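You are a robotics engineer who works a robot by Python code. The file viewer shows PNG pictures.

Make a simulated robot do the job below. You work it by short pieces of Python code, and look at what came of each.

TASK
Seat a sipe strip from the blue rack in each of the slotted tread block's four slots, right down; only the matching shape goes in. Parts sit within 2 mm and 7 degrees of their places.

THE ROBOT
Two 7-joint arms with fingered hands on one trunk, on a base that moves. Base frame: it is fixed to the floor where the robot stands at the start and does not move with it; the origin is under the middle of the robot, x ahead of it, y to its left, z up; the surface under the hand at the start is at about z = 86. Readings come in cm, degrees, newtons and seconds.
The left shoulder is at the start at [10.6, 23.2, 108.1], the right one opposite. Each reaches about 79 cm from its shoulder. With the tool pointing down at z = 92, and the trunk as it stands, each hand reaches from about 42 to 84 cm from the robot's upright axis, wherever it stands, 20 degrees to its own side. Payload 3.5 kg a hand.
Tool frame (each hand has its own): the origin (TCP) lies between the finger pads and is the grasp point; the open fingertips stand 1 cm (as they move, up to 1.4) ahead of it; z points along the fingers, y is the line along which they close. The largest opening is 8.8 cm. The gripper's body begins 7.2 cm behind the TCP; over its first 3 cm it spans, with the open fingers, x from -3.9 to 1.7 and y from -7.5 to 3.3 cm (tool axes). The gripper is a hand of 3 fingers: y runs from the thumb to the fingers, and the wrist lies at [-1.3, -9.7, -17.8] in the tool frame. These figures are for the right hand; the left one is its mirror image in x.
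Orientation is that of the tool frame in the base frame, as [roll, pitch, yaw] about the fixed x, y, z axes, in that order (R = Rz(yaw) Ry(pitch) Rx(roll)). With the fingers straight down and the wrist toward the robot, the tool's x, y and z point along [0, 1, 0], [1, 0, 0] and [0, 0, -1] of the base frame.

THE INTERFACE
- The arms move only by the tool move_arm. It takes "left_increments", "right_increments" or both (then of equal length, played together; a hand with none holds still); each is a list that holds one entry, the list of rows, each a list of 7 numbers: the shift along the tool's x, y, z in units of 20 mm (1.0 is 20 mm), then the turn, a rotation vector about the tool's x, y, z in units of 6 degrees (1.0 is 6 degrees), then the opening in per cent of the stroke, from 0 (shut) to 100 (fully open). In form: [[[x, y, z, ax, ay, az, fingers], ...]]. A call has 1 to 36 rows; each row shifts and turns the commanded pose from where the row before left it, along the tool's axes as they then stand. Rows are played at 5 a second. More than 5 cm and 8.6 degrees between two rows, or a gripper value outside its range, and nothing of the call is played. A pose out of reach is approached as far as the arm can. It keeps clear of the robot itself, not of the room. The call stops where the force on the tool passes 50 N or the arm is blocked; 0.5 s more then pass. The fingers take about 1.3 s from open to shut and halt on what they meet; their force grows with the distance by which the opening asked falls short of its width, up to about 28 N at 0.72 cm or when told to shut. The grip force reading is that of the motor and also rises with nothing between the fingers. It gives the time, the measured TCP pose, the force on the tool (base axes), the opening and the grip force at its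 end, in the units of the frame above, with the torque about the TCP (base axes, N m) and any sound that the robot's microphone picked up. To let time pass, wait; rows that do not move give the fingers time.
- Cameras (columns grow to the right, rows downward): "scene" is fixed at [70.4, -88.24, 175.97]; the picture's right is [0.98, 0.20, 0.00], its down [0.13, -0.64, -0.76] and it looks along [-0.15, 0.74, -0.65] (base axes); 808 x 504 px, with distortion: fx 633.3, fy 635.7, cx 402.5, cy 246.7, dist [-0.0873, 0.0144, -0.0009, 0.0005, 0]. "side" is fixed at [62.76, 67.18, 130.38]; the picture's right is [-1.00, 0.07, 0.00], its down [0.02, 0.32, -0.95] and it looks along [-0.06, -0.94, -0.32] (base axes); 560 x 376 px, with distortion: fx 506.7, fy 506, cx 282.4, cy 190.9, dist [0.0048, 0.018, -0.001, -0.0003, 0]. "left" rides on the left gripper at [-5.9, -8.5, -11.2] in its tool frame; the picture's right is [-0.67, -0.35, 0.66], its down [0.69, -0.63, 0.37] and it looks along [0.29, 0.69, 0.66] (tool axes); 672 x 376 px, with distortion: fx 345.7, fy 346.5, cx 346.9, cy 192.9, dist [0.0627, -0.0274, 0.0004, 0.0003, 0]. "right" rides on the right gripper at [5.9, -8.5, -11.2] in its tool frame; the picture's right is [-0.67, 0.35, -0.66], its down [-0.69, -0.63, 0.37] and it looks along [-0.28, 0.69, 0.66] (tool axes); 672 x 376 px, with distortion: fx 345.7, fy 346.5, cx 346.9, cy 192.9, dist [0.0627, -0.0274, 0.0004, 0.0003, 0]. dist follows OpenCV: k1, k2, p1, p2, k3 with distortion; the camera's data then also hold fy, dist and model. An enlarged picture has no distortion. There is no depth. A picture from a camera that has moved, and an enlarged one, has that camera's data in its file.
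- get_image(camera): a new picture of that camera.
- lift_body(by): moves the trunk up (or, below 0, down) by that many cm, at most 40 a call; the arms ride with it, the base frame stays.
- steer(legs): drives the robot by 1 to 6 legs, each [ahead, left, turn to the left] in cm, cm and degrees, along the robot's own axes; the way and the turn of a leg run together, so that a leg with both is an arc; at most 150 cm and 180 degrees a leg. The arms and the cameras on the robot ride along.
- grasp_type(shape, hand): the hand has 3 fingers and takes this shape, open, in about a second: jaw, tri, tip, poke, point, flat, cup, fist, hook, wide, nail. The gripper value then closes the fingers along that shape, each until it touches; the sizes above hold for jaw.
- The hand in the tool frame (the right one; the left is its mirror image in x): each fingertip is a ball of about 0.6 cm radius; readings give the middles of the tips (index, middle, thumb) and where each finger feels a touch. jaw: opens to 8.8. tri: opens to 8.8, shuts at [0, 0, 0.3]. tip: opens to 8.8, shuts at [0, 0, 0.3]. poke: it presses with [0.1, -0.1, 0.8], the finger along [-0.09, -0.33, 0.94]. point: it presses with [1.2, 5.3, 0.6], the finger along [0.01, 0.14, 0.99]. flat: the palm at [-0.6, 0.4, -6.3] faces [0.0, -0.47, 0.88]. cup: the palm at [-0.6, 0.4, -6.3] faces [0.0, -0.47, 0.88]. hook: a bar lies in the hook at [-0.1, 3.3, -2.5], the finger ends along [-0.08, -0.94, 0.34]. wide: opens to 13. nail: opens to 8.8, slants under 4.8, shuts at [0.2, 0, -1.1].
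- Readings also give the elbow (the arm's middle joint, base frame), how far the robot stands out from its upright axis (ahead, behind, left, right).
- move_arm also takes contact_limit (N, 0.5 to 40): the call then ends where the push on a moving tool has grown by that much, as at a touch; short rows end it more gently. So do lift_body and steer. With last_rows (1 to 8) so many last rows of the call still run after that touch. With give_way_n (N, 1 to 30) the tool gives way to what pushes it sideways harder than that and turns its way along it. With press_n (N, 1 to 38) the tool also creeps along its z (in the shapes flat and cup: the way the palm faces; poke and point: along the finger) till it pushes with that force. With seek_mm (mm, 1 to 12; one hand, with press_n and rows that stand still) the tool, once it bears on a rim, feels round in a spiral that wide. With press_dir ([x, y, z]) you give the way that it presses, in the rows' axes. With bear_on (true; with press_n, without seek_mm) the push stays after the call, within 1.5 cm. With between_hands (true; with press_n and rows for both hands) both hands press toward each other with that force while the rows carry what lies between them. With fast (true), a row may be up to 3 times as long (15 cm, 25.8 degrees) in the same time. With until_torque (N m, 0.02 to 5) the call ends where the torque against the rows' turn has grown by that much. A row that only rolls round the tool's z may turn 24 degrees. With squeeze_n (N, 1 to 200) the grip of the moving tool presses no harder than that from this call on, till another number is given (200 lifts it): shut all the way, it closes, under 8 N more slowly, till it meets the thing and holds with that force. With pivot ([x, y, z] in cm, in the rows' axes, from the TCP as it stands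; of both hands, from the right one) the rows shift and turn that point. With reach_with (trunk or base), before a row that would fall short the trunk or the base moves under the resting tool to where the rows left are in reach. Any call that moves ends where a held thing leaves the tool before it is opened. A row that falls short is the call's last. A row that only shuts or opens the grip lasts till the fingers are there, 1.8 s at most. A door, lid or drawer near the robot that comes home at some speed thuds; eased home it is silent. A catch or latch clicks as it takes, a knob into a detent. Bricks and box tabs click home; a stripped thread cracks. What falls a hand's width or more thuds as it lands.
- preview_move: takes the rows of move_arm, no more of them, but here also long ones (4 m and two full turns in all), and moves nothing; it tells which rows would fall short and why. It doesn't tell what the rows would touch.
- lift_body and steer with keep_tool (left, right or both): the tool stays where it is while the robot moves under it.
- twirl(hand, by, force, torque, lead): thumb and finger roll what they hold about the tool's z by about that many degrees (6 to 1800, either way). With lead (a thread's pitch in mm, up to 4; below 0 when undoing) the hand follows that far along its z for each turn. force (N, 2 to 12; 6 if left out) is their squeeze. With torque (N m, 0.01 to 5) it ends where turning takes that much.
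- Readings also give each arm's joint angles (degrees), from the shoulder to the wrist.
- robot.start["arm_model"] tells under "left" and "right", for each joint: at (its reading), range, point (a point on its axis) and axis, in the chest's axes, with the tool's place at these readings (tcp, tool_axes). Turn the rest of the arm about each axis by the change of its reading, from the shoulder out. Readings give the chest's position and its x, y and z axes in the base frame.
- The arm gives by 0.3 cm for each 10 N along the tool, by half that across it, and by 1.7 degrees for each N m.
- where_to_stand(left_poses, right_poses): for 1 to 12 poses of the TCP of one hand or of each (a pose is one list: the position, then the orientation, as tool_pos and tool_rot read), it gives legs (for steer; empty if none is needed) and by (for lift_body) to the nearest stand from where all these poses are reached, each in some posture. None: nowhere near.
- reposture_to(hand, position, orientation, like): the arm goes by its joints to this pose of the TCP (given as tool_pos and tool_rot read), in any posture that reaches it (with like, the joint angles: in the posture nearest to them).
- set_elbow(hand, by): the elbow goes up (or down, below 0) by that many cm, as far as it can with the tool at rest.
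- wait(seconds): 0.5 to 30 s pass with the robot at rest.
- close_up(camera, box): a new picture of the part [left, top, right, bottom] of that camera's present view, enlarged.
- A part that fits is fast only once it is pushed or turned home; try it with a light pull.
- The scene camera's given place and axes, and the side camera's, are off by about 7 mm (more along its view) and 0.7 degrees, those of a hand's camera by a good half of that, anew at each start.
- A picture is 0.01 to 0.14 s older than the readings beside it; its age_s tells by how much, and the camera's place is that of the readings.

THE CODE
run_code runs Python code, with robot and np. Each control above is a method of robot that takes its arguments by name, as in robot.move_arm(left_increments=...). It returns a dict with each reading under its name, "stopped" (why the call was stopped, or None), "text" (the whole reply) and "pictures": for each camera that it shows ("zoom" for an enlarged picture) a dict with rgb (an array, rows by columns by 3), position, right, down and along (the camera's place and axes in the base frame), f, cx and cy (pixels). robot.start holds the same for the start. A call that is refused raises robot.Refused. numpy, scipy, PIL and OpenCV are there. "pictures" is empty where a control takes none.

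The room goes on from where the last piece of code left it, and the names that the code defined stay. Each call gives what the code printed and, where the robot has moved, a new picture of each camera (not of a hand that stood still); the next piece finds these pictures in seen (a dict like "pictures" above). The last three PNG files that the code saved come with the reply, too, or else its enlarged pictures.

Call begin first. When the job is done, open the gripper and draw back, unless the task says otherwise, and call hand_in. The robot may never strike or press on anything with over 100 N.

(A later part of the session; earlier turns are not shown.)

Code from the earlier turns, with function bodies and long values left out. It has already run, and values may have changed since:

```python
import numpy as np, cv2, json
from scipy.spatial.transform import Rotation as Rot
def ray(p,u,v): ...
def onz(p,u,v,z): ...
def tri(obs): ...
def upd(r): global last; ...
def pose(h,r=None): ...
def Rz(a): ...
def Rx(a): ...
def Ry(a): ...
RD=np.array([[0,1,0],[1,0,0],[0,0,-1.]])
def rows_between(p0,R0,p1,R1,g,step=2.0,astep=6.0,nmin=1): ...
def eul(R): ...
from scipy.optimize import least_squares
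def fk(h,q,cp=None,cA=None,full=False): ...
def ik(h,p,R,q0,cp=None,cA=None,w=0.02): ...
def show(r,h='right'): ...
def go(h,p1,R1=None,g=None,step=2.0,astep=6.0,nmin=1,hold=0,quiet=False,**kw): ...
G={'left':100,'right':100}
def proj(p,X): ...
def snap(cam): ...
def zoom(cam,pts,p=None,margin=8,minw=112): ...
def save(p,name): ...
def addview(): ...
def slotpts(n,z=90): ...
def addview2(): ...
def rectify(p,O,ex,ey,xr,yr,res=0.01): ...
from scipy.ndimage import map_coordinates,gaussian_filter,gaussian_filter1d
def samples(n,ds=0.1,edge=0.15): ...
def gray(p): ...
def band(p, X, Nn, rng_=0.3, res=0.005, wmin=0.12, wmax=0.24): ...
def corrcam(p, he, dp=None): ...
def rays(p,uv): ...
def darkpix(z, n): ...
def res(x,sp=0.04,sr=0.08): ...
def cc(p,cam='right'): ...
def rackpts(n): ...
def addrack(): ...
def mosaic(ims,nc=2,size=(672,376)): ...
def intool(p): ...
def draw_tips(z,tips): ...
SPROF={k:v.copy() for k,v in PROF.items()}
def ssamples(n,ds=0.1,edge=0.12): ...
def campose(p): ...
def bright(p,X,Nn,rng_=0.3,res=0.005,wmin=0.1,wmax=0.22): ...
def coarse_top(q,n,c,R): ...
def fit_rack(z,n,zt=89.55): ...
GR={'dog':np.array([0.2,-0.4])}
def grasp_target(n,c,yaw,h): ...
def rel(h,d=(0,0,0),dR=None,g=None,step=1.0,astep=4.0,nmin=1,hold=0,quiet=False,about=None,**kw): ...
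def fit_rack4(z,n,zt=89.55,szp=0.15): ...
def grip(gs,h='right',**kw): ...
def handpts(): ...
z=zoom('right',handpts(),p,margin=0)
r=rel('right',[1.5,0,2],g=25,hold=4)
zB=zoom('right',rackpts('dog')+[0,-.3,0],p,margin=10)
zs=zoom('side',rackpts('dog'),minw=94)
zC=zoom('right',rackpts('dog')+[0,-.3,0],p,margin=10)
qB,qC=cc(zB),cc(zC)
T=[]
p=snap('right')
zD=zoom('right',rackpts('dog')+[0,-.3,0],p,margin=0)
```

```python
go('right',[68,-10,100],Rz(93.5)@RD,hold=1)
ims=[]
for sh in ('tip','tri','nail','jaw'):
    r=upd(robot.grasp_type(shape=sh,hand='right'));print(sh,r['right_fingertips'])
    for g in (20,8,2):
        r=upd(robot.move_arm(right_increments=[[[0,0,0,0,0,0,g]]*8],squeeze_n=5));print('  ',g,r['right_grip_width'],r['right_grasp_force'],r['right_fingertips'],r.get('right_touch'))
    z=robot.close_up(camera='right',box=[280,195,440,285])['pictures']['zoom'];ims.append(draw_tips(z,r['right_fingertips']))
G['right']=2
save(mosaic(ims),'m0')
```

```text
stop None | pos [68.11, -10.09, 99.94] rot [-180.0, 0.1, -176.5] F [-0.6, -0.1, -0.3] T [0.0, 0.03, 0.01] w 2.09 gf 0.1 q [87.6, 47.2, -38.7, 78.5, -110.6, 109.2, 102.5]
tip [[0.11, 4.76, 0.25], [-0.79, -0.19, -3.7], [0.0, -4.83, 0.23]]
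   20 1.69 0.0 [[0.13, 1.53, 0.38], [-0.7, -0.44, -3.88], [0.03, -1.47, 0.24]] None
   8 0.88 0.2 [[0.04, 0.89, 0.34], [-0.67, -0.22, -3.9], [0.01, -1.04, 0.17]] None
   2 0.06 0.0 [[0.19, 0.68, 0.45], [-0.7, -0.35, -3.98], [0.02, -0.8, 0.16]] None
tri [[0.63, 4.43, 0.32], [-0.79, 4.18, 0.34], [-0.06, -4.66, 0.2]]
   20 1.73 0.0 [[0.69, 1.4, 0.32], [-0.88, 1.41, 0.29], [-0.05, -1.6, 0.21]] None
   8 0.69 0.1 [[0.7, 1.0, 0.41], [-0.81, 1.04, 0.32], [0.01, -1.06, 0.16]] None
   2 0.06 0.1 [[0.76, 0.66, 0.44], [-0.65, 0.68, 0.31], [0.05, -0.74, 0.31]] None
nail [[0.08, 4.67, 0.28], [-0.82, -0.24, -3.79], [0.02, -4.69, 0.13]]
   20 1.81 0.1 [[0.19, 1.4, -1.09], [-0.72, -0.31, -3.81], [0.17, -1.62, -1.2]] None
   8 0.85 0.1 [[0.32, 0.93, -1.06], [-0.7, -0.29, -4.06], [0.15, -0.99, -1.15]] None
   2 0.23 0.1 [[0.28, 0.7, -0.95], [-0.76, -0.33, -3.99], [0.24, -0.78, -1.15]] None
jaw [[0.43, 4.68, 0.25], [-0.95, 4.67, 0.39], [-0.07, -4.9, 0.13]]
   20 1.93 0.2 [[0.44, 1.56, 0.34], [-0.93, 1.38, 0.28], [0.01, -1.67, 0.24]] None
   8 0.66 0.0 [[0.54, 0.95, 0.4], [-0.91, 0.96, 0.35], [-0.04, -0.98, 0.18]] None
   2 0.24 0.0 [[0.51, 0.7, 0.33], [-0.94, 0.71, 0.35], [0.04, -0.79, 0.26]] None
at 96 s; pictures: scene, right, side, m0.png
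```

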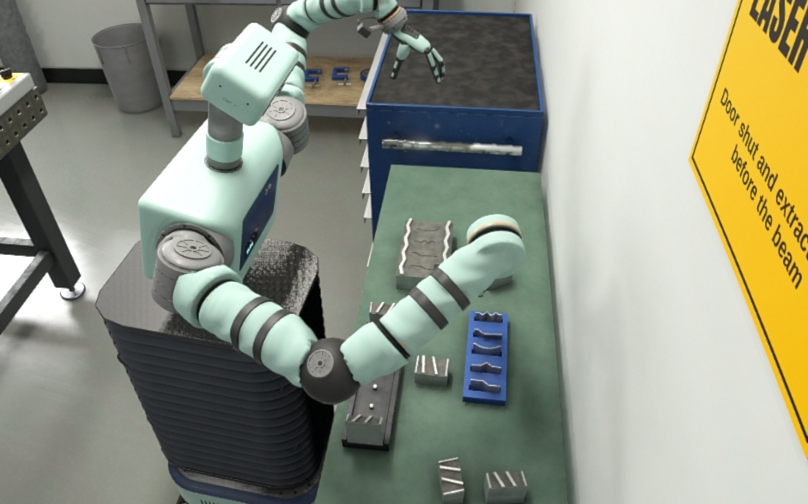

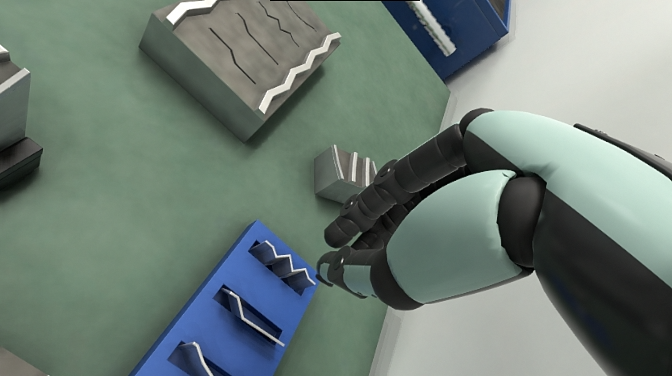

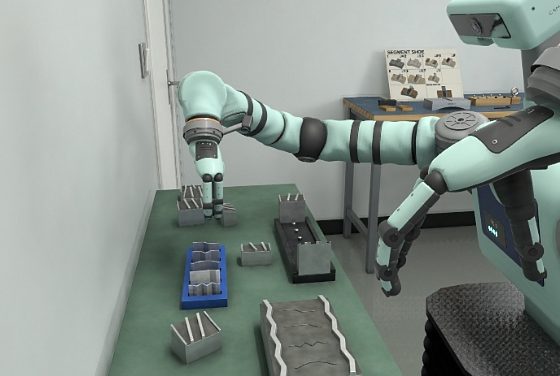

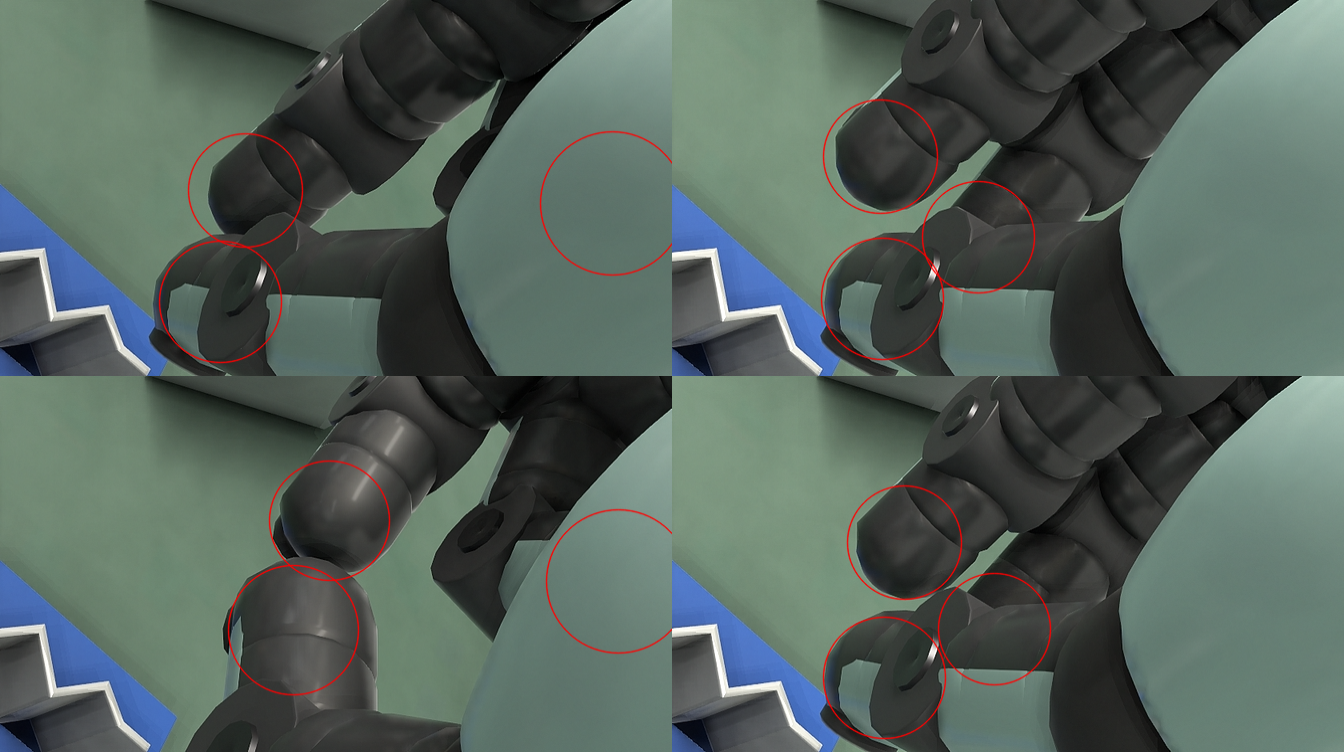

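```python
TH=0.15;HS=3.0
def offs(n,sgn):
    V=SPROF[n];T_=np.diff(V,axis=0);T_/=np.linalg.norm(T_,axis=1)[:,None];N=np.c_[-T_[:,1],T_[:,0]];O=[]
    for i in range(len(V)):
        if i==0: m=N[0]
        elif i==len(V)-1: m=N[-1]
        else: m=(N[i-1]+N[i])/(1+N[i-1]@N[i])
        O.append(V[i]+sgn*TH/2*m)
    return np.array(O)
def wire(n,H=None):
    H=H or HS;A,B=offs(n,-1),offs(n,1);E=[]
    for O in(A,B):
        for z_ in(0,-H):
            E+=[(np.r_[a,z_],np.r_[b,z_]) for a,b in zip(O[:-1],O[1:])]
        E+=[(np.r_[a,0],np.r_[a,-H]) for a in O]
    for i in(0,-1):
        for z_ in(0,-H):E.append((np.r_[A[i],z_],np.r_[B[i],z_]))
    return E
def overlay(q,n,c,R,col=(255,0,0),im=None,H=None,k=2):
    im=cv2.resize(q['rgb'],None,fx=k,fy=k,interpolation=cv2.INTER_CUBIC) if im is None else im
    for a,b in wire(n,H):
        uv=(proj(q,[c+R@a,c+R@b])+0.5)*k-0.5
        L=np.linalg.norm(uv[1]-uv[0])
        for t in np.linspace(0,1,max(2,int(L/7))):
            cv2.circle(im,tuple(int(round(v*16)) for v in uv[0]+(uv[1]-uv[0])*t),12,col,-1,cv2.LINE_AA,4)
    return im
def pnp(obs,c,R,H=None,freeH=False):
    # obs: list of (cam, local point (z in units of H), uv)
    H=H or HS
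    def f(v):
        Rr=Rot.from_rotvec(v[3:6]).as_matrix()@R;h=v[6] if freeH else H
        return np.concatenate([proj(q,v[:3]+Rr@(np.array(P)*[1,1,h]))[0]-uv for q,P,uv in obs])
    s=least_squares(f,np.r_[c,0,0,0,[H] if freeH else []]);v=s.x
    return v[:3],Rot.from_rotvec(v[3:6]).as_matrix()@R,(v[6] if freeH else H),s.fun
q=cc(zD);V=SPROF['dog']
obs=[(q,(*V[0],0),(244,75)),(q,(*V[1],0),(280,98)),(q,(*V[2],0),(300,193)),(q,(*V[3],0),(491,326)),(q,(*V[0],-1),(204,70))]
c,R,H,e=pnp(obs,np.array([70.1,-10.3,89.4]),Rz(5)@Rx(15),freeH=True);print(c,eul(R),H,e)
save(overlay(q,'dog',c,R,H=H),'m0')
```

```text
[ 70.298 -10.139  89.207] [19.676981213088926, -1.9091316193151977, 6.337559945608341] 3.071525708320664 [-0.302 -1.209 -0.503  1.759  0.968 -0.628 -0.175  0.136  0.004 -0.044]
at 96 s; pictures: m0.png
```

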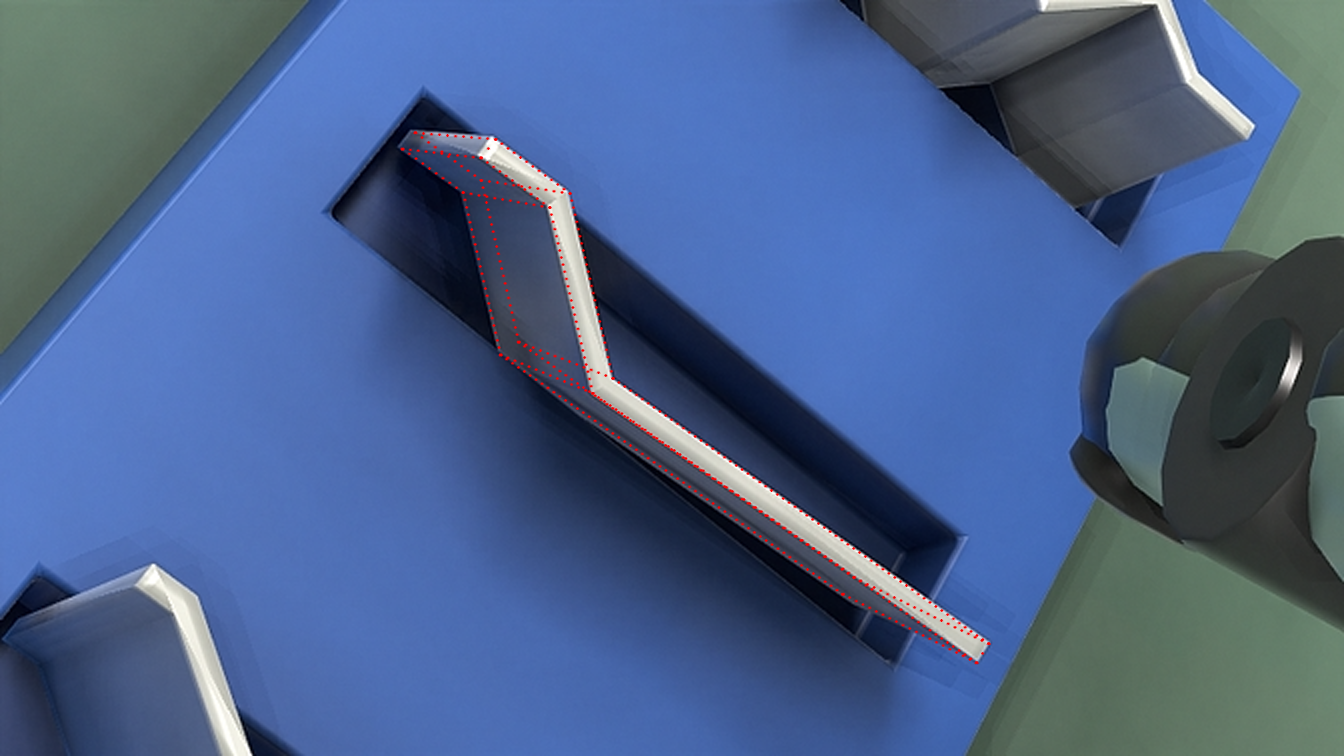

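```python
r=upd(robot.grasp_type(shape='tri',hand='right'));G['right']=100
r=grip([60,40,30,28,28,28,28,28])
GR['dog']=np.array([0.35,-0.4])
t,Rt=grasp_target('dog',np.array([70.15,-9.68,89.55]),3.5,2.0)
go('right',t+[0,-0.1,0],Rt,hold=2)
p=snap('right');z=zoom('right',rackpts('dog'),p);print(campose(z)[0],t)
r=rel('right',[0,0,-2.3],step=0.4,hold=1,contact_limit=3);print(r['right_fingertips'],r.get('right_touch'))
p=snap('right');z=zoom('right',rackpts('dog'),p);print(campose(z)[0])
zs=zoom('side',rackpts('dog'),minw=94)
save(z,'m0');save(zs,'m1')
```

```text
stop None | pos [68.14, -10.09, 99.91] rot [-180.0, 0.0, -176.5] F [-0.1, 0.3, -0.2] T [0.02, 0.02, -0.03] w 2.47 gf 0.1 q [87.6, 47.2, -38.7, 78.4, -110.6, 109.3, 102.4]
{'right_mean force': [0.08, 0.1, -0.09], 'right_fingertips': [[0.66, 1.83, 0.29], [-0.72, 1.85, 0.29], [-0.04, -1.87, 0.29]]} []
stop None | pos [70.47, -10.21, 91.58] rot [-180.0, 0.0, -176.5] F [-0.7, -0.7, 0.1] T [0.01, 0.02, -0.03] w 2.47 gf 0.1 q [81.2, 43.4, -41.4, 73.1, -111.6, 101.9, 97.4]
[ 70.384 -10.013  91.451] [ 70.524 -10.058  91.55 ]
stop None | pos [70.56, -10.22, 89.38] rot [-180.0, 0.0, -176.5] F [0.2, 0.8, 0.4] T [0.0, -0.04, 0.0] w 2.47 gf 0.0 q [79.0, 42.8, -41.7, 73.1, -111.8, 99.8, 97.0]
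[[0.66, 1.83, 0.29], [-0.72, 1.85, 0.29], [-0.04, -1.87, 0.29]] None
[ 70.611 -10.116  89.356]
at 104 s; pictures: scene, right, side, m0.png, m1.png
```

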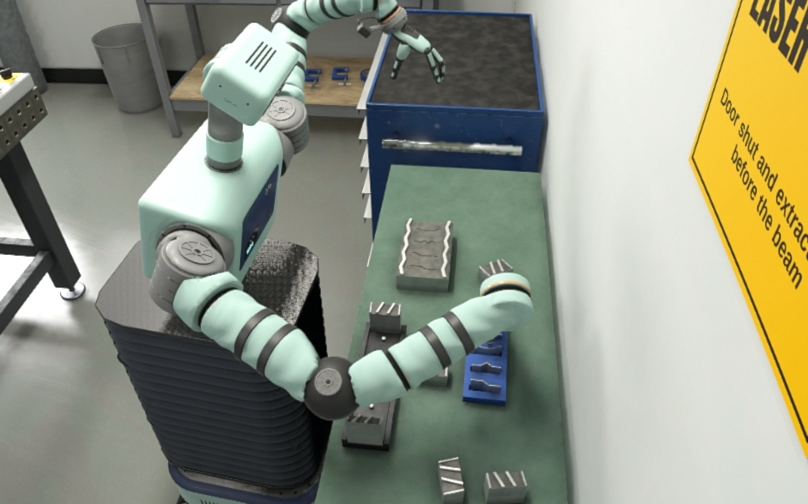

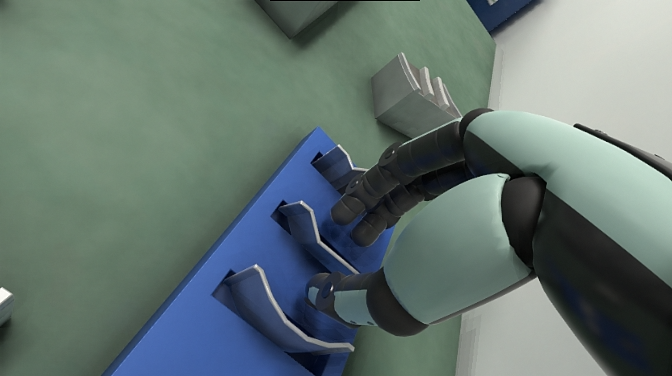

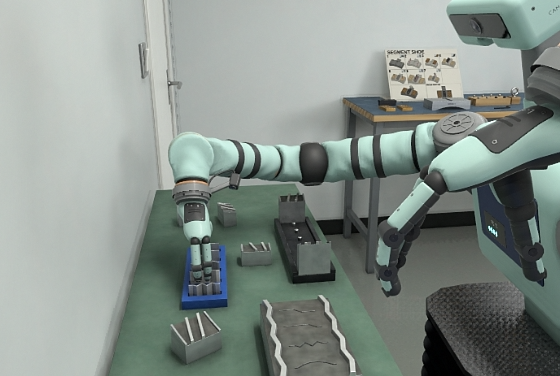

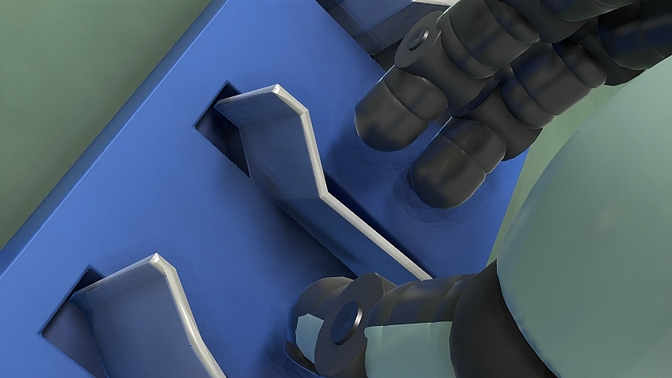

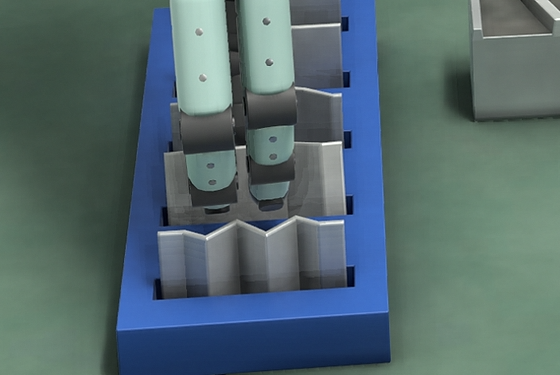

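```python
for i in range(8):
    r=rel('right',[0,0,-0.15],hold=3,quiet=True,contact_limit=2.5)
    print(r['stopped'],r['right_tool_pos'],r.get('right_mean force'),r['right_wrist_force'],r.get('right_touch'),r['right_fingertips'])
    if r['stopped'] or r.get('right_touch') or r.get('right_mean force',[0,0,0])[2]>0.8: break
p=snap('right');z=zoom('right',rackpts('dog'),p);print(campose(z)[0]);save(z,'m0')
```

```text
None [70.41, -10.17, 89.14] [-0.02, -0.06, 0.07] [-0.2, -0.6, 0.4] None [[0.66, 1.83, 0.29], [-0.72, 1.85, 0.29], [-0.04, -1.87, 0.29]]
None [70.39, -10.27, 89.23] [0.13, -0.16, -0.34] [-0.5, -0.3, 1.4] None [[0.66, 1.83, 0.29], [-0.72, 1.85, 0.29], [-0.04, -1.87, 0.29]]
None [70.41, -10.28, 89.06] [-0.16, -0.03, -0.05] [-0.1, 0.3, -0.1] None [[0.66, 1.83, 0.29], [-0.72, 1.85, 0.29], [-0.04, -1.87, 0.29]]
None [70.38, -10.13, 88.69] [0.24, 0.05, 0.15] [-0.1, 0.6, 0.0] None [[0.66, 1.83, 0.29], [-0.72, 1.85, 0.29], [-0.04, -1.87, 0.29]]
None [70.49, -10.12, 88.74] [-0.16, 0.0, 0.54] [-0.2, -0.4, 1.3] [None, [-1.09, 1.73, 1.0], None] [[0.66, 1.83, 0.29], [-0.72, 1.85, 0.29], [-0.04, -1.87, 0.29]]
[ 70.409 -10.095  88.636]
at 110 s; pictures: scene, right, side, m0.png
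```

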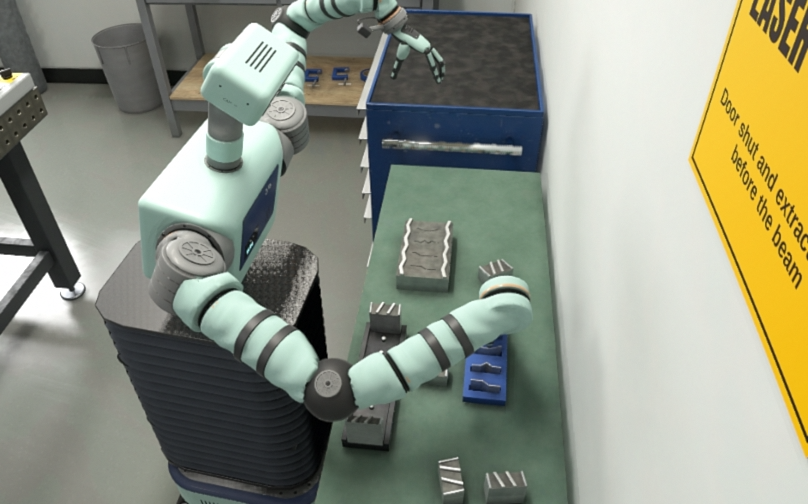

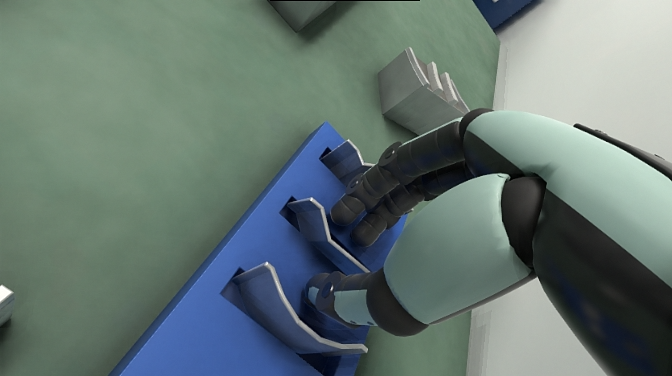

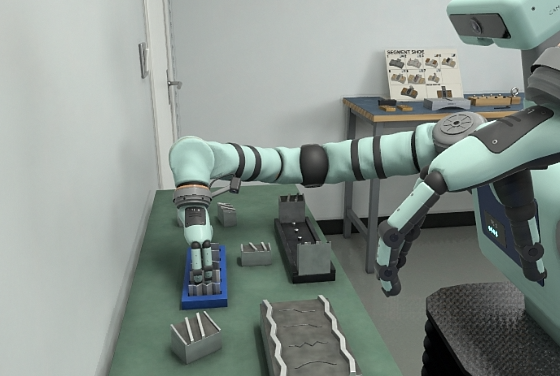

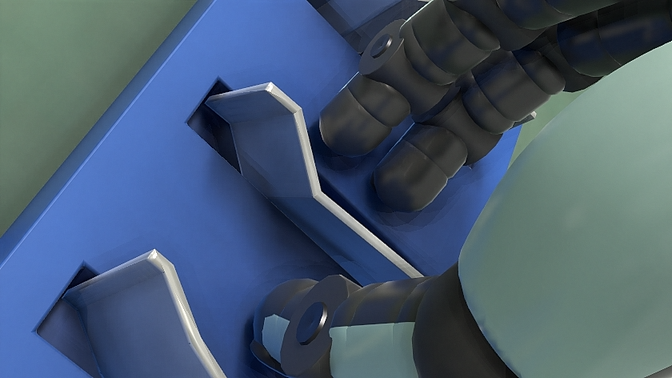

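```python
r=rel('right',[0.05,0.05,0.2],hold=1)
r=grip([24,20,16,12,9,6,4,4,4],squeeze_n=5)
p=snap('right');z1=zoom('right',rackpts('dog'),p)
r=grip([0,0,0,0,0,0],squeeze_n=5)
p=snap('right');z2=zoom('right',rackpts('dog'),p)
r=upd(robot.wait(seconds=2));print(r['right_fingertips'],r.get('right_touch'),r['right_mean force'],r['right_grasp_force'],r['right_grip_width'])
z3=zoom('right',rackpts('dog'),p)
zs=zoom('side',rackpts('dog'),minw=94)
save(mosaic([z1,z2,z3,zs]),'m0')
```

```text
stop None | pos [70.45, -10.21, 88.73] rot [-180.0, 0.0, -176.5] F [1.1, 1.1, 0.3] T [0.03, 0.0, 0.01] w 2.47 gf 0.0 q [78.4, 42.6, -41.8, 73.1, -111.9, 99.2, 96.9]
stop None | pos [70.45, -10.19, 88.73] rot [-180.0, 0.0, -176.5] F [0.8, 0.2, -0.4] T [0.01, 0.02, 0.03] w 0.58 gf 5.2 q [78.5, 42.6, -41.8, 73.1, -111.9, 99.2, 96.9]
{'right_mean force': [0.1, 0.03, 0.12], 'right_fingertips': [[0.71, 0.85, 0.18], [-0.65, 0.72, 0.34], [0.06, -0.33, 0.13]], 'right_touch': [None, [-0.74, 0.28, 0.32], [0.04, 0.11, 0.1]]} []
stop None | pos [70.45, -10.19, 88.72] rot [-180.0, 0.0, -176.5] F [0.0, -0.3, 0.3] T [0.01, 0.01, -0.01] w 0.55 gf 4.9 q [78.5, 42.6, -41.8, 73.1, -111.9, 99.2, 96.9]
{'right_mean force': [-0.28, 0.25, -0.01], 'right_fingertips': [[0.71, 0.85, 0.18], [-0.65, 0.72, 0.34], [0.09, -0.43, 0.04]], 'right_touch': [None, [-0.7, 0.26, 0.23], [0.01, 0.11, 0.12]]} []
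[[0.71, 0.85, 0.18], [-0.65, 0.72, 0.34], [0.02, -0.39, 0.06]] [[0.69, 0.3, 0.18], [-0.64, 0.18, 0.32], [0.02, 0.11, 0.09]] [-0.01, 0.19, -0.07] 5.4 0.55
at 118 s; pictures: scene, right, side, m0.png
```

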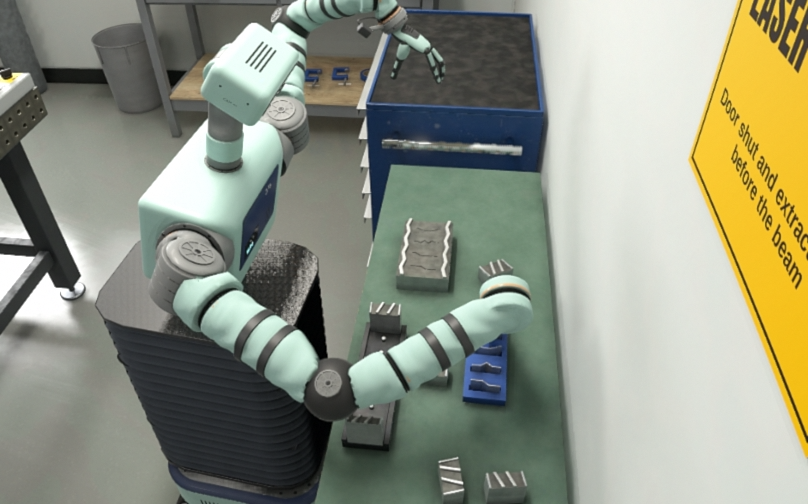

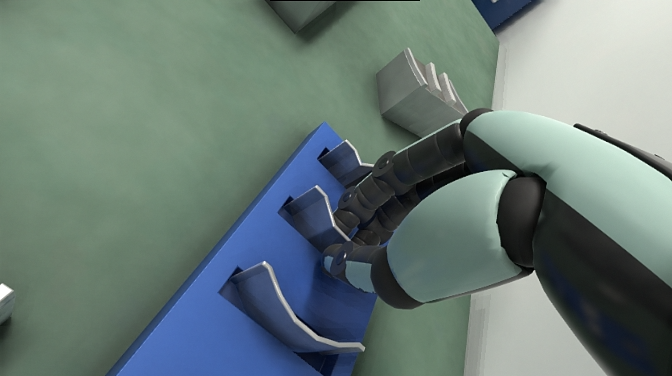

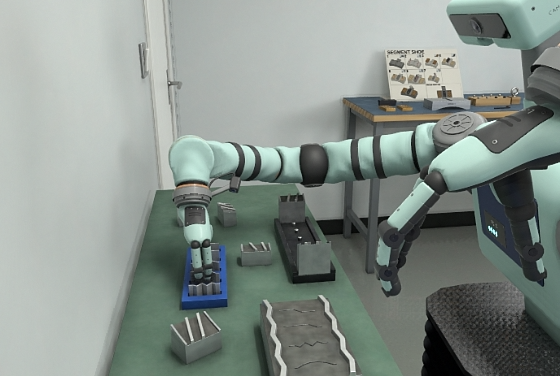

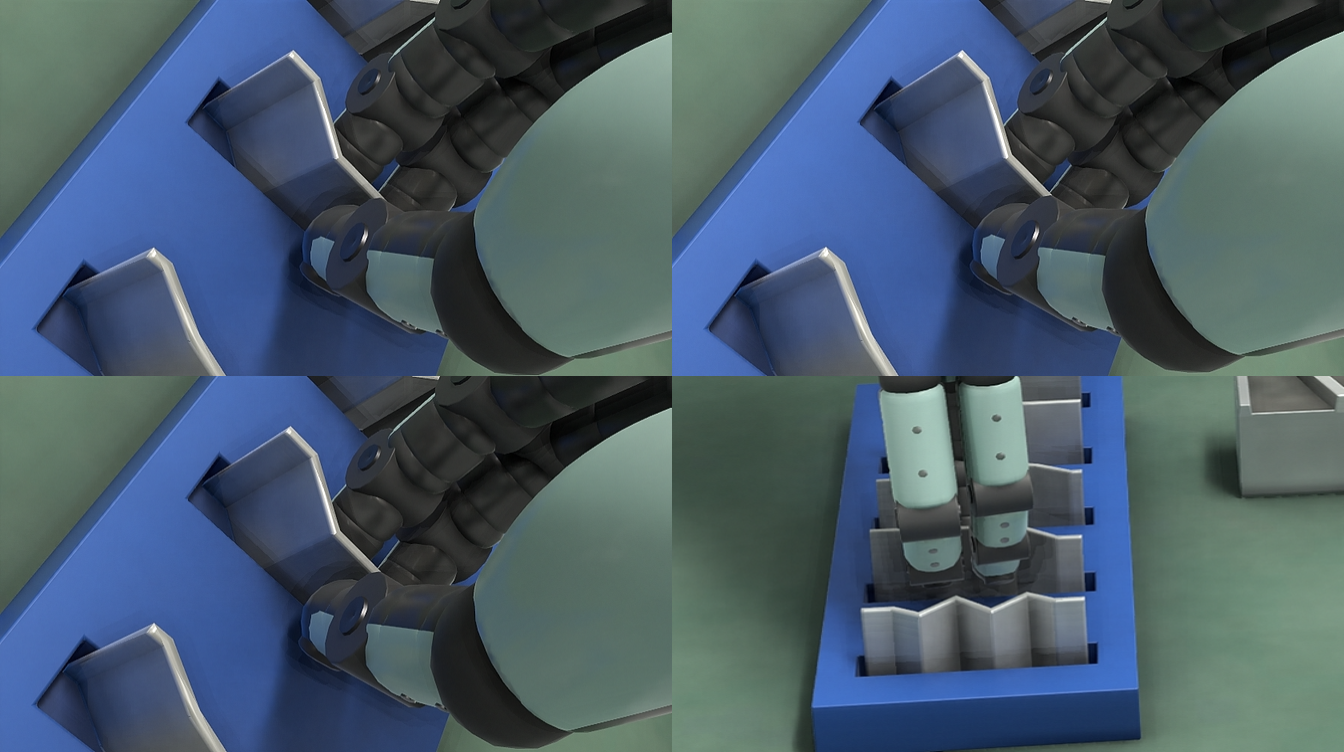

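```python
HB=[215,150,425,268]
def hz(box=None):
    z=robot.close_up(camera='right',box=box or HB)['pictures']['zoom'];return z
ims=[hz()]
for dz in (0.3,0.3,0.4,0.4,0.6):
    r=rel('right',[0,0,dz],step=0.2,hold=2,quiet=True)
    print(r['stopped'],r['right_tool_pos'],r.get('right_mean force'),r['right_grasp_force'],r['right_grip_width'],r.get('right_touch'),r['right_fingertips'])
    ims.append(hz())
    if r['stopped']: break
save(mosaic(ims),'m0')
```

```text
None [70.37, -10.19, 89.18] [0.13, 0.01, -0.6] 5.2 0.55 [None, [-0.66, 0.25, 0.32], [-0.02, 0.13, 0.18]] [[0.71, 0.85, 0.18], [-0.65, 0.72, 0.34], [0.02, -0.39, 0.06]]
None [70.43, -10.19, 89.37] [-0.31, -0.01, -0.51] 4.7 0.55 [[0.71, 0.29, 0.22], [-0.61, 0.22, 0.28], [-0.02, 0.12, 0.07]] [[0.71, 0.85, 0.18], [-0.65, 0.72, 0.34], [0.02, -0.39, 0.06]]
None [70.41, -10.17, 89.94] [-0.26, -0.28, 0.02] 5.5 0.52 [[0.83, 0.46, 0.28], [-0.66, 0.28, 0.22], [0.06, 0.07, 0.25]] [[0.73, 0.93, 0.3], [-0.65, 0.72, 0.34], [0.02, -0.39, 0.06]]
None [70.5, -10.13, 90.19] [-0.19, -0.55, 0.16] 4.6 0.52 [[0.76, 0.43, 0.24], [-0.74, 0.18, 0.23], [-0.03, 0.05, 0.17]] [[0.73, 0.93, 0.3], [-0.65, 0.72, 0.34], [0.02, -0.39, 0.06]]
None [70.46, -9.93, 90.75] [-0.55, 0.08, -0.16] 4.8 0.43 [[0.66, 0.22, 0.24], [-0.69, 0.28, 0.27], [-0.01, 0.08, 0.22]] [[0.72, 0.78, 0.23], [-0.65, 0.72, 0.34], [0.02, -0.39, 0.06]]
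at 122 s; pictures: scene, right, side, m0.png
```

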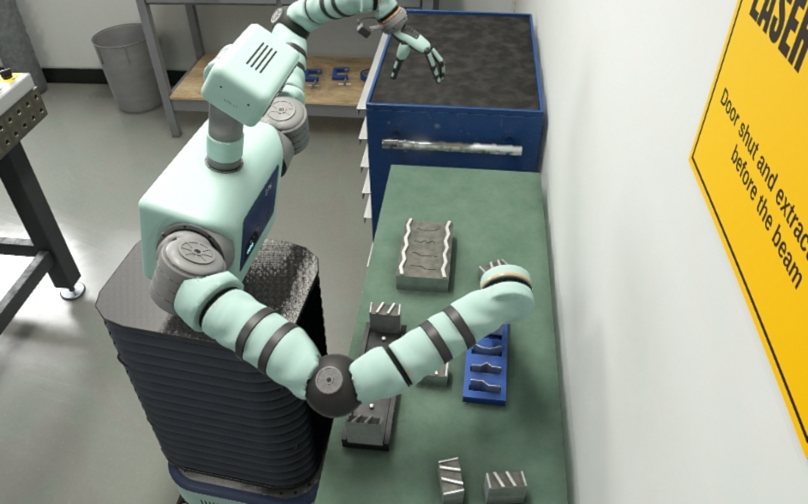

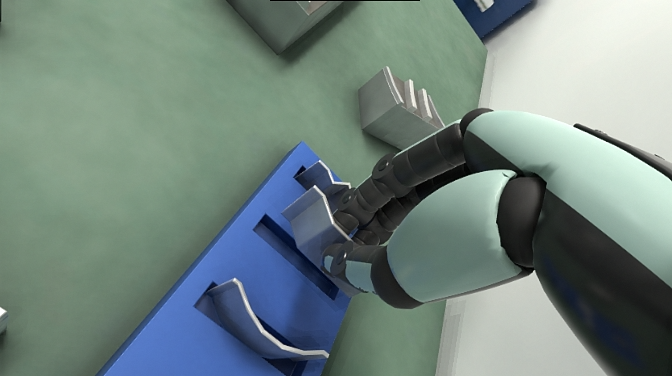

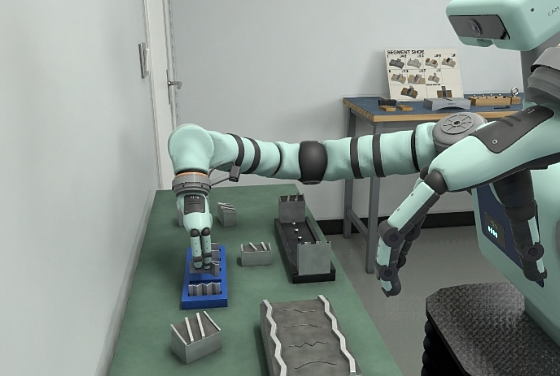

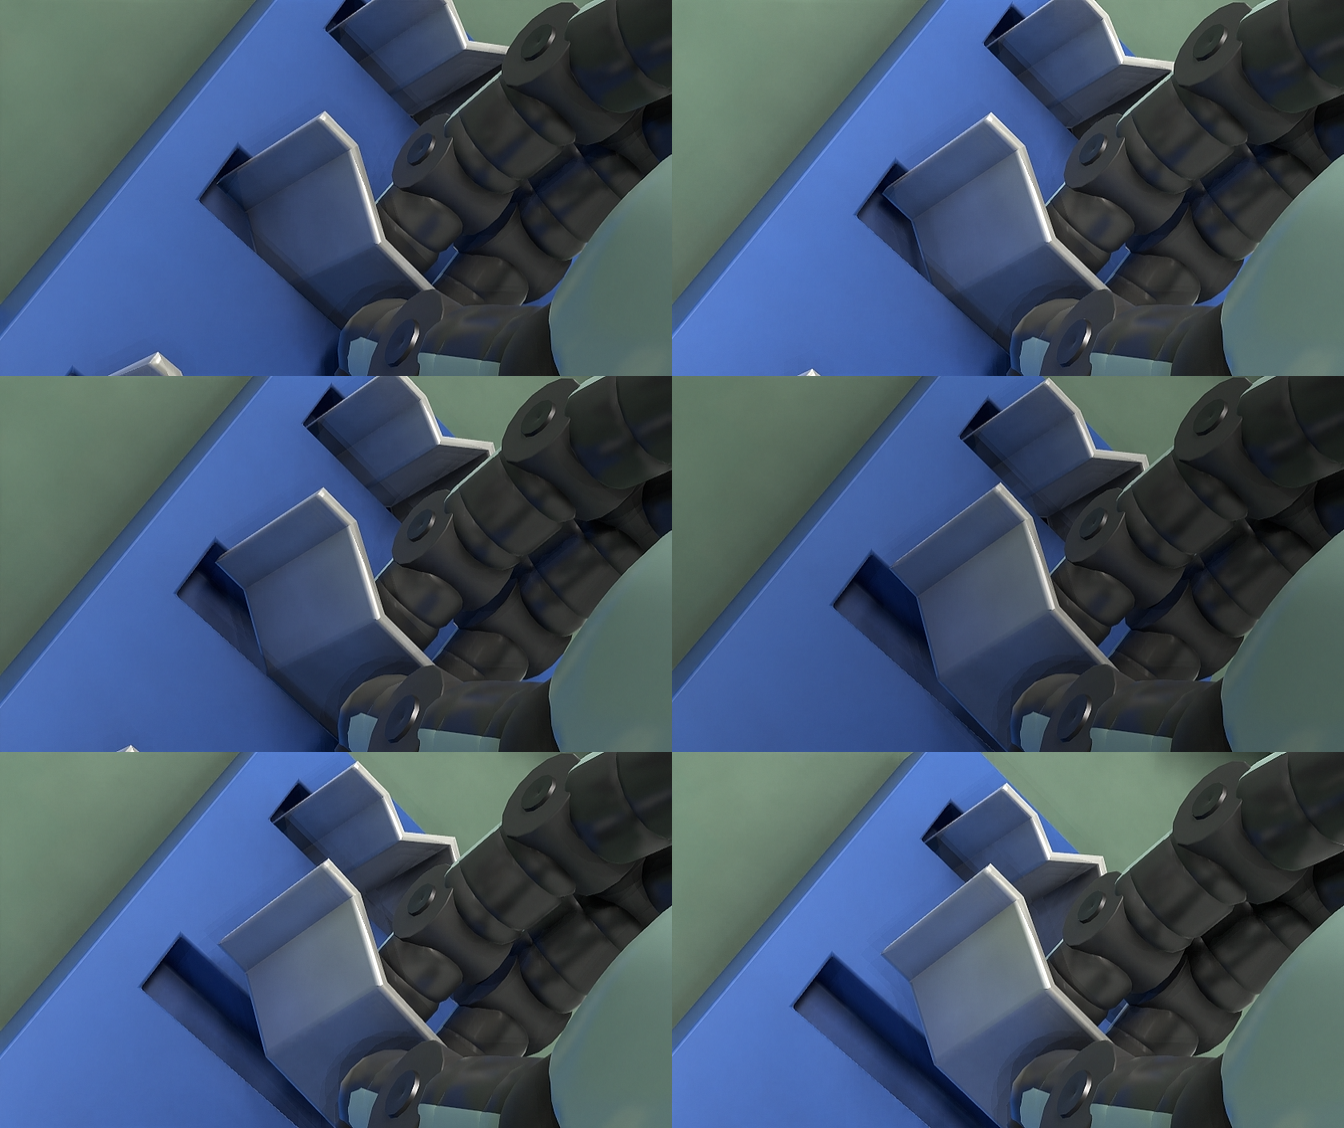

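```python
HB=[250,175,440,310]
ims=[hz()]
for i in range(3):
    r=upd(robot.wait(seconds=1.5));print(r['right_fingertips'],r.get('right_touch'),r['right_grasp_force'],r['right_grip_width'])
    ims.append(hz())
print(ims[0]['rgb'].shape,ims[0]['f'])
save(mosaic(ims),'m0');save(cv2.resize(ims[-1]['rgb'],None,fx=2,fy=2,interpolation=cv2.INTER_CUBIC),'m1')
zs=zoom('side',handpts(),minw=94);save(zs,'m2')
```

```text
[[0.66, 0.78, 0.14], [-0.65, 0.72, 0.34], [0.02, -0.39, 0.06]] [[0.7, 0.36, 0.23], [-0.61, 0.18, 0.21], [-0.01, 0.1, 0.19]] 5.5 0.43
[[0.66, 0.78, 0.14], [-0.65, 0.72, 0.34], [0.02, -0.39, 0.06]] [[0.7, 0.35, 0.16], [-0.7, 0.18, 0.16], [-0.04, 0.09, 0.23]] 5.4 0.43
[[0.66, 0.78, 0.14], [-0.65, 0.72, 0.34], [0.02, -0.39, 0.06]] [[0.74, 0.31, 0.21], [-0.71, 0.2, 0.2], [0.02, 0.14, 0.18]] 5.1 0.43
(378, 672, 3) 974.9
at 127 s; pictures: scene, side, m0.png, m1.png, m2.png
```

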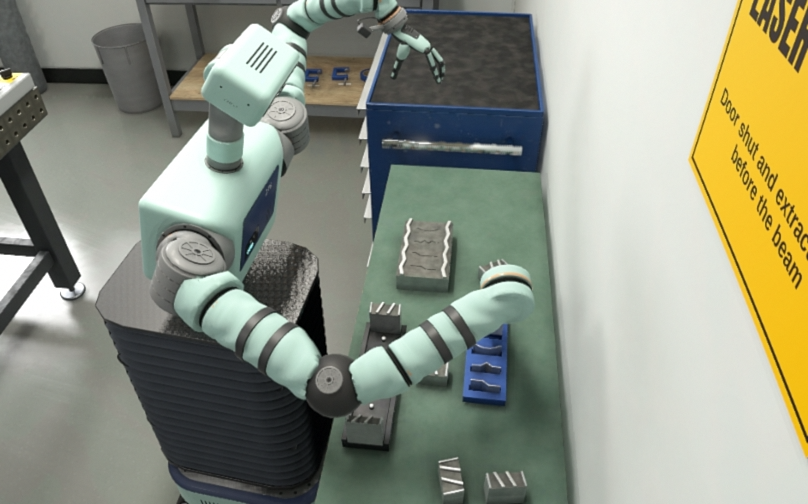

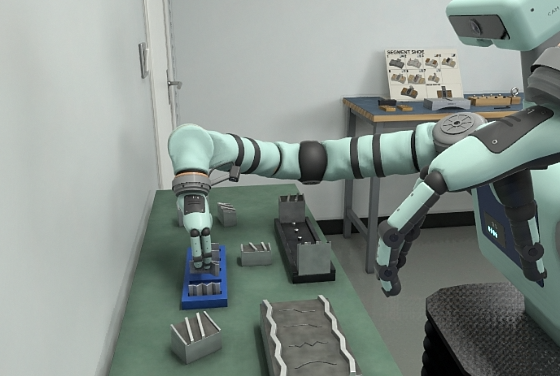

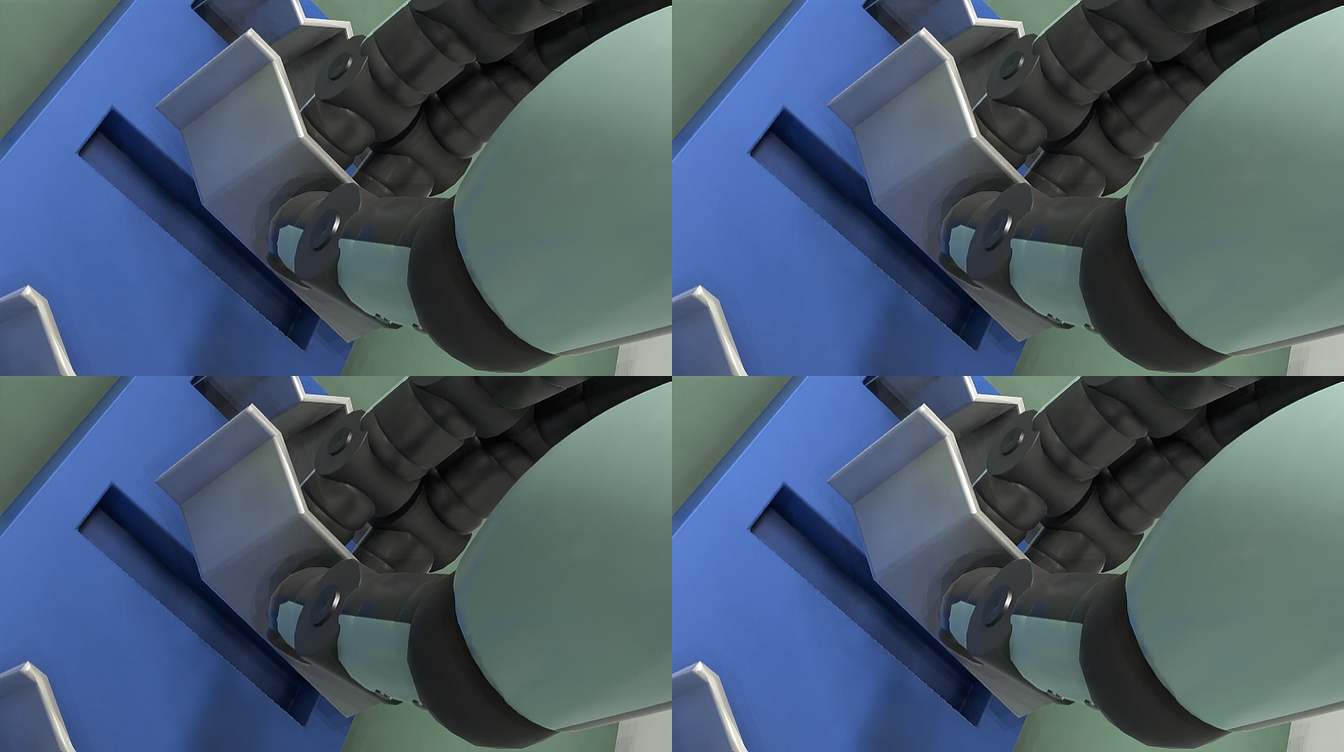

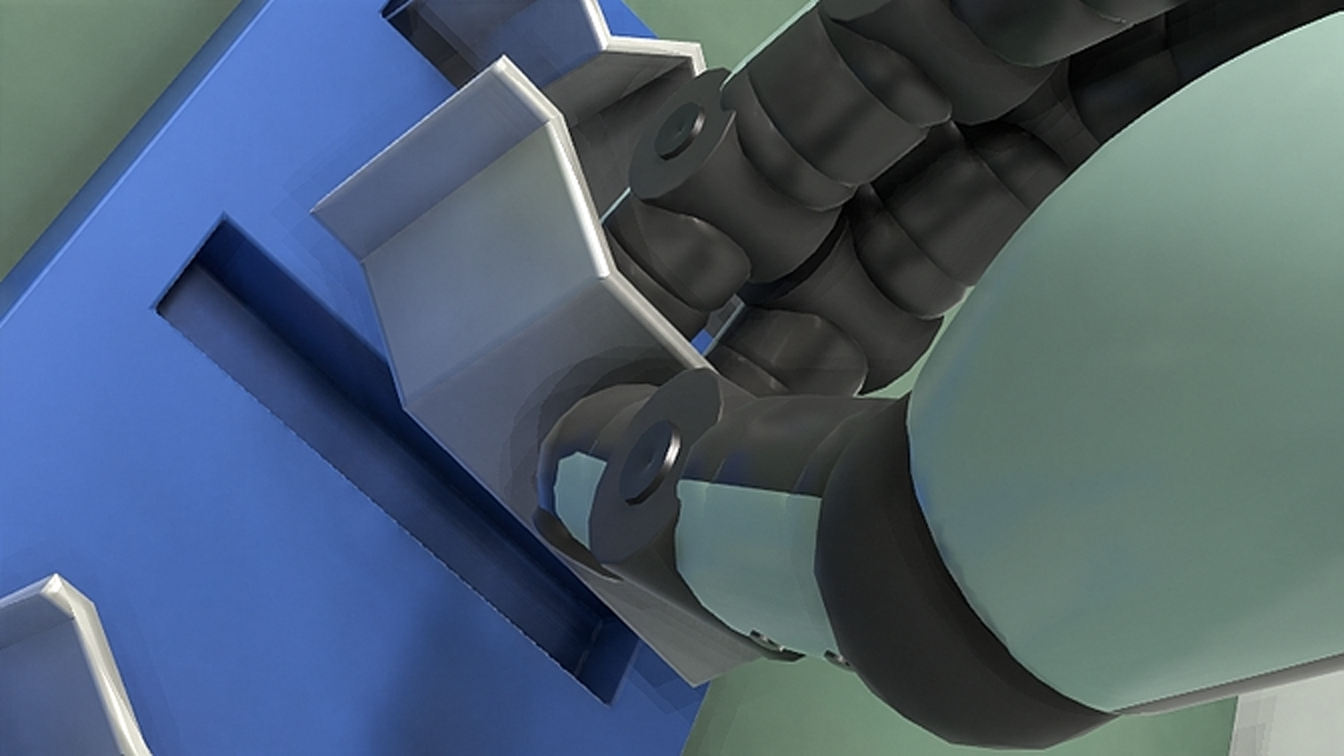

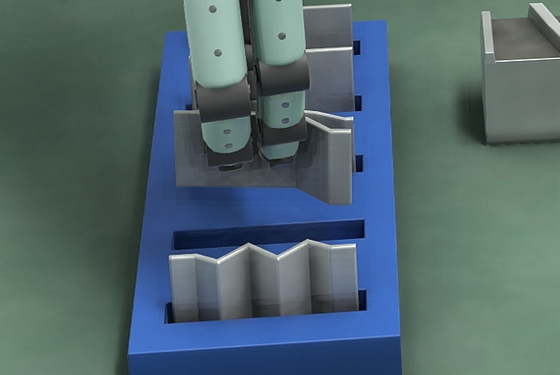

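```python
def col(p):
    if 'c' not in p: p['c']=np.stack([gaussian_filter(p['rgb'][...,i].astype(float),0.6) for i in range(3)],-1)
    return p['c']
def edge_samples(n,camL,H,ds=0.06):
    # local points and tangents of silhouette/top edges, with self-occlusion test. camL: camera in strip frame
    A,B=offs(n,-1),offs(n,1);poly=np.vstack([A,B[::-1]]);m=len(poly)
    E=[];face=[]
    for i in range(m):
        a,b=poly[i],poly[(i+1)%m];t=b-a;nn=np.array([t[1],-t[0]])
        face.append(nn@(camL[:2]-a)>0)
    for i in range(m):
        a,b=poly[i],poly[(i+1)%m]
        E.append((np.r_[a,0],np.r_[b,0],0))
        if face[i]: E.append((np.r_[a,-H],np.r_[b,-H],1))
        if face[i]!=face[i-1]: E.append((np.r_[a,0],np.r_[a,-H],2))
    P=[];T_=[];K=[]
    for a,b,k in E:
        L=np.linalg.norm(b-a)
        if L<0.2: continue
        for s in np.linspace(.08,L-.08,max(1,int(L/ds))): P.append(a+(b-a)*s/L);T_.append((b-a)/L);K.append(k)
    P=np.array(P);T_=np.array(T_);K=np.array(K);vis=np.ones(len(P),bool);D=camL-P
    for i in range(m):
        a,b=poly[i],poly[(i+1)%m];t=b-a;den=D[:,0]*t[1]-D[:,1]*t[0];w=a-P[:,:2]
        with np.errstate(all='ignore'):
            s=(w[:,0]*t[1]-w[:,1]*t[0])/den;u=(w[:,0]*D[:,1]-w[:,1]*D[:,0])/den
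        zz=P[:,2]+s*D[:,2]
        vis&=~((s>2e-3)&(s<1)&(u>=0)&(u<=1)&(zz<0)&(zz>-H))
    return P[vis],T_[vis],K[vis]
def find_edges(q,X,Tn,rad,mask=None,thr=2.0):
    uv=proj(q,X);tv=proj(q,X+0.01*Tn)-uv;tv/=np.linalg.norm(tv,axis=1)[:,None];nv_=np.c_[-tv[:,1],tv[:,0]]
    s=np.arange(-rad-1.5,rad+1.51,0.25);C=col(q);h,w=C.shape[:2]
    pr=0
    for a in(-2,-1,0,1,2):
        U=uv[:,None,:]+s[None,:,None]*nv_[:,None,:]+a*tv[:,None,:]
        pr=pr+np.stack([map_coordinates(C[...,i],[U[...,1],U[...,0]],order=1,mode='nearest') for i in range(3)],-1)/5
    g=np.linalg.norm(gaussian_filter1d(pr,2,axis=1,order=1),axis=2)*4/1.73
    g2=g*np.exp(-0.5*(s/(0.8*rad))**2);g2[:,abs(s)>rad]=0
    pk=np.zeros_like(g,bool);pk[:,1:-1]=(g[:,1:-1]>=g[:,:-2])&(g[:,1:-1]>=g[:,2:]);g2[~pk]=0
    j=g2.argmax(1);ii=np.arange(len(j));st=g[ii,j]*(g2[ii,j]>0);j=np.clip(j,1,len(s)-2)
    den=g[ii,j-1]-2*g[ii,j]+g[ii,j+1];sub=np.where(den<-1e-9,0.5*(g[ii,j-1]-g[ii,j+1])/np.minimum(den,-1e-9),0)
    off=s[j]+0.25*np.clip(sub,-1,1)
    ok=(st>thr)&(uv[:,0]>4)&(uv[:,1]>4)&(uv[:,0]<w-5)&(uv[:,1]<h-5)
    if mask is not None: ok&=~mask(q,uv)
    return uv+off[:,None]*nv_,nv_,ok
CAMN=dict(f=345.7,cx=346.9,cy=192.9)
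def tofull(q,uv): return (np.array(uv,float)-[q['cx'],q['cy']])/q['f']*CAMN['f']+[CAMN['cx'],CAMN['cy']]
from matplotlib.path import Path as MPath
```

```text
Traceback (most recent call last):
  File "code29", line 48, in <module>
    from matplotlib.path import Path as MPath
ModuleNotFoundError: No module named 'matplotlib'
at 127 s; pictures: none, as the robot has not moved
```

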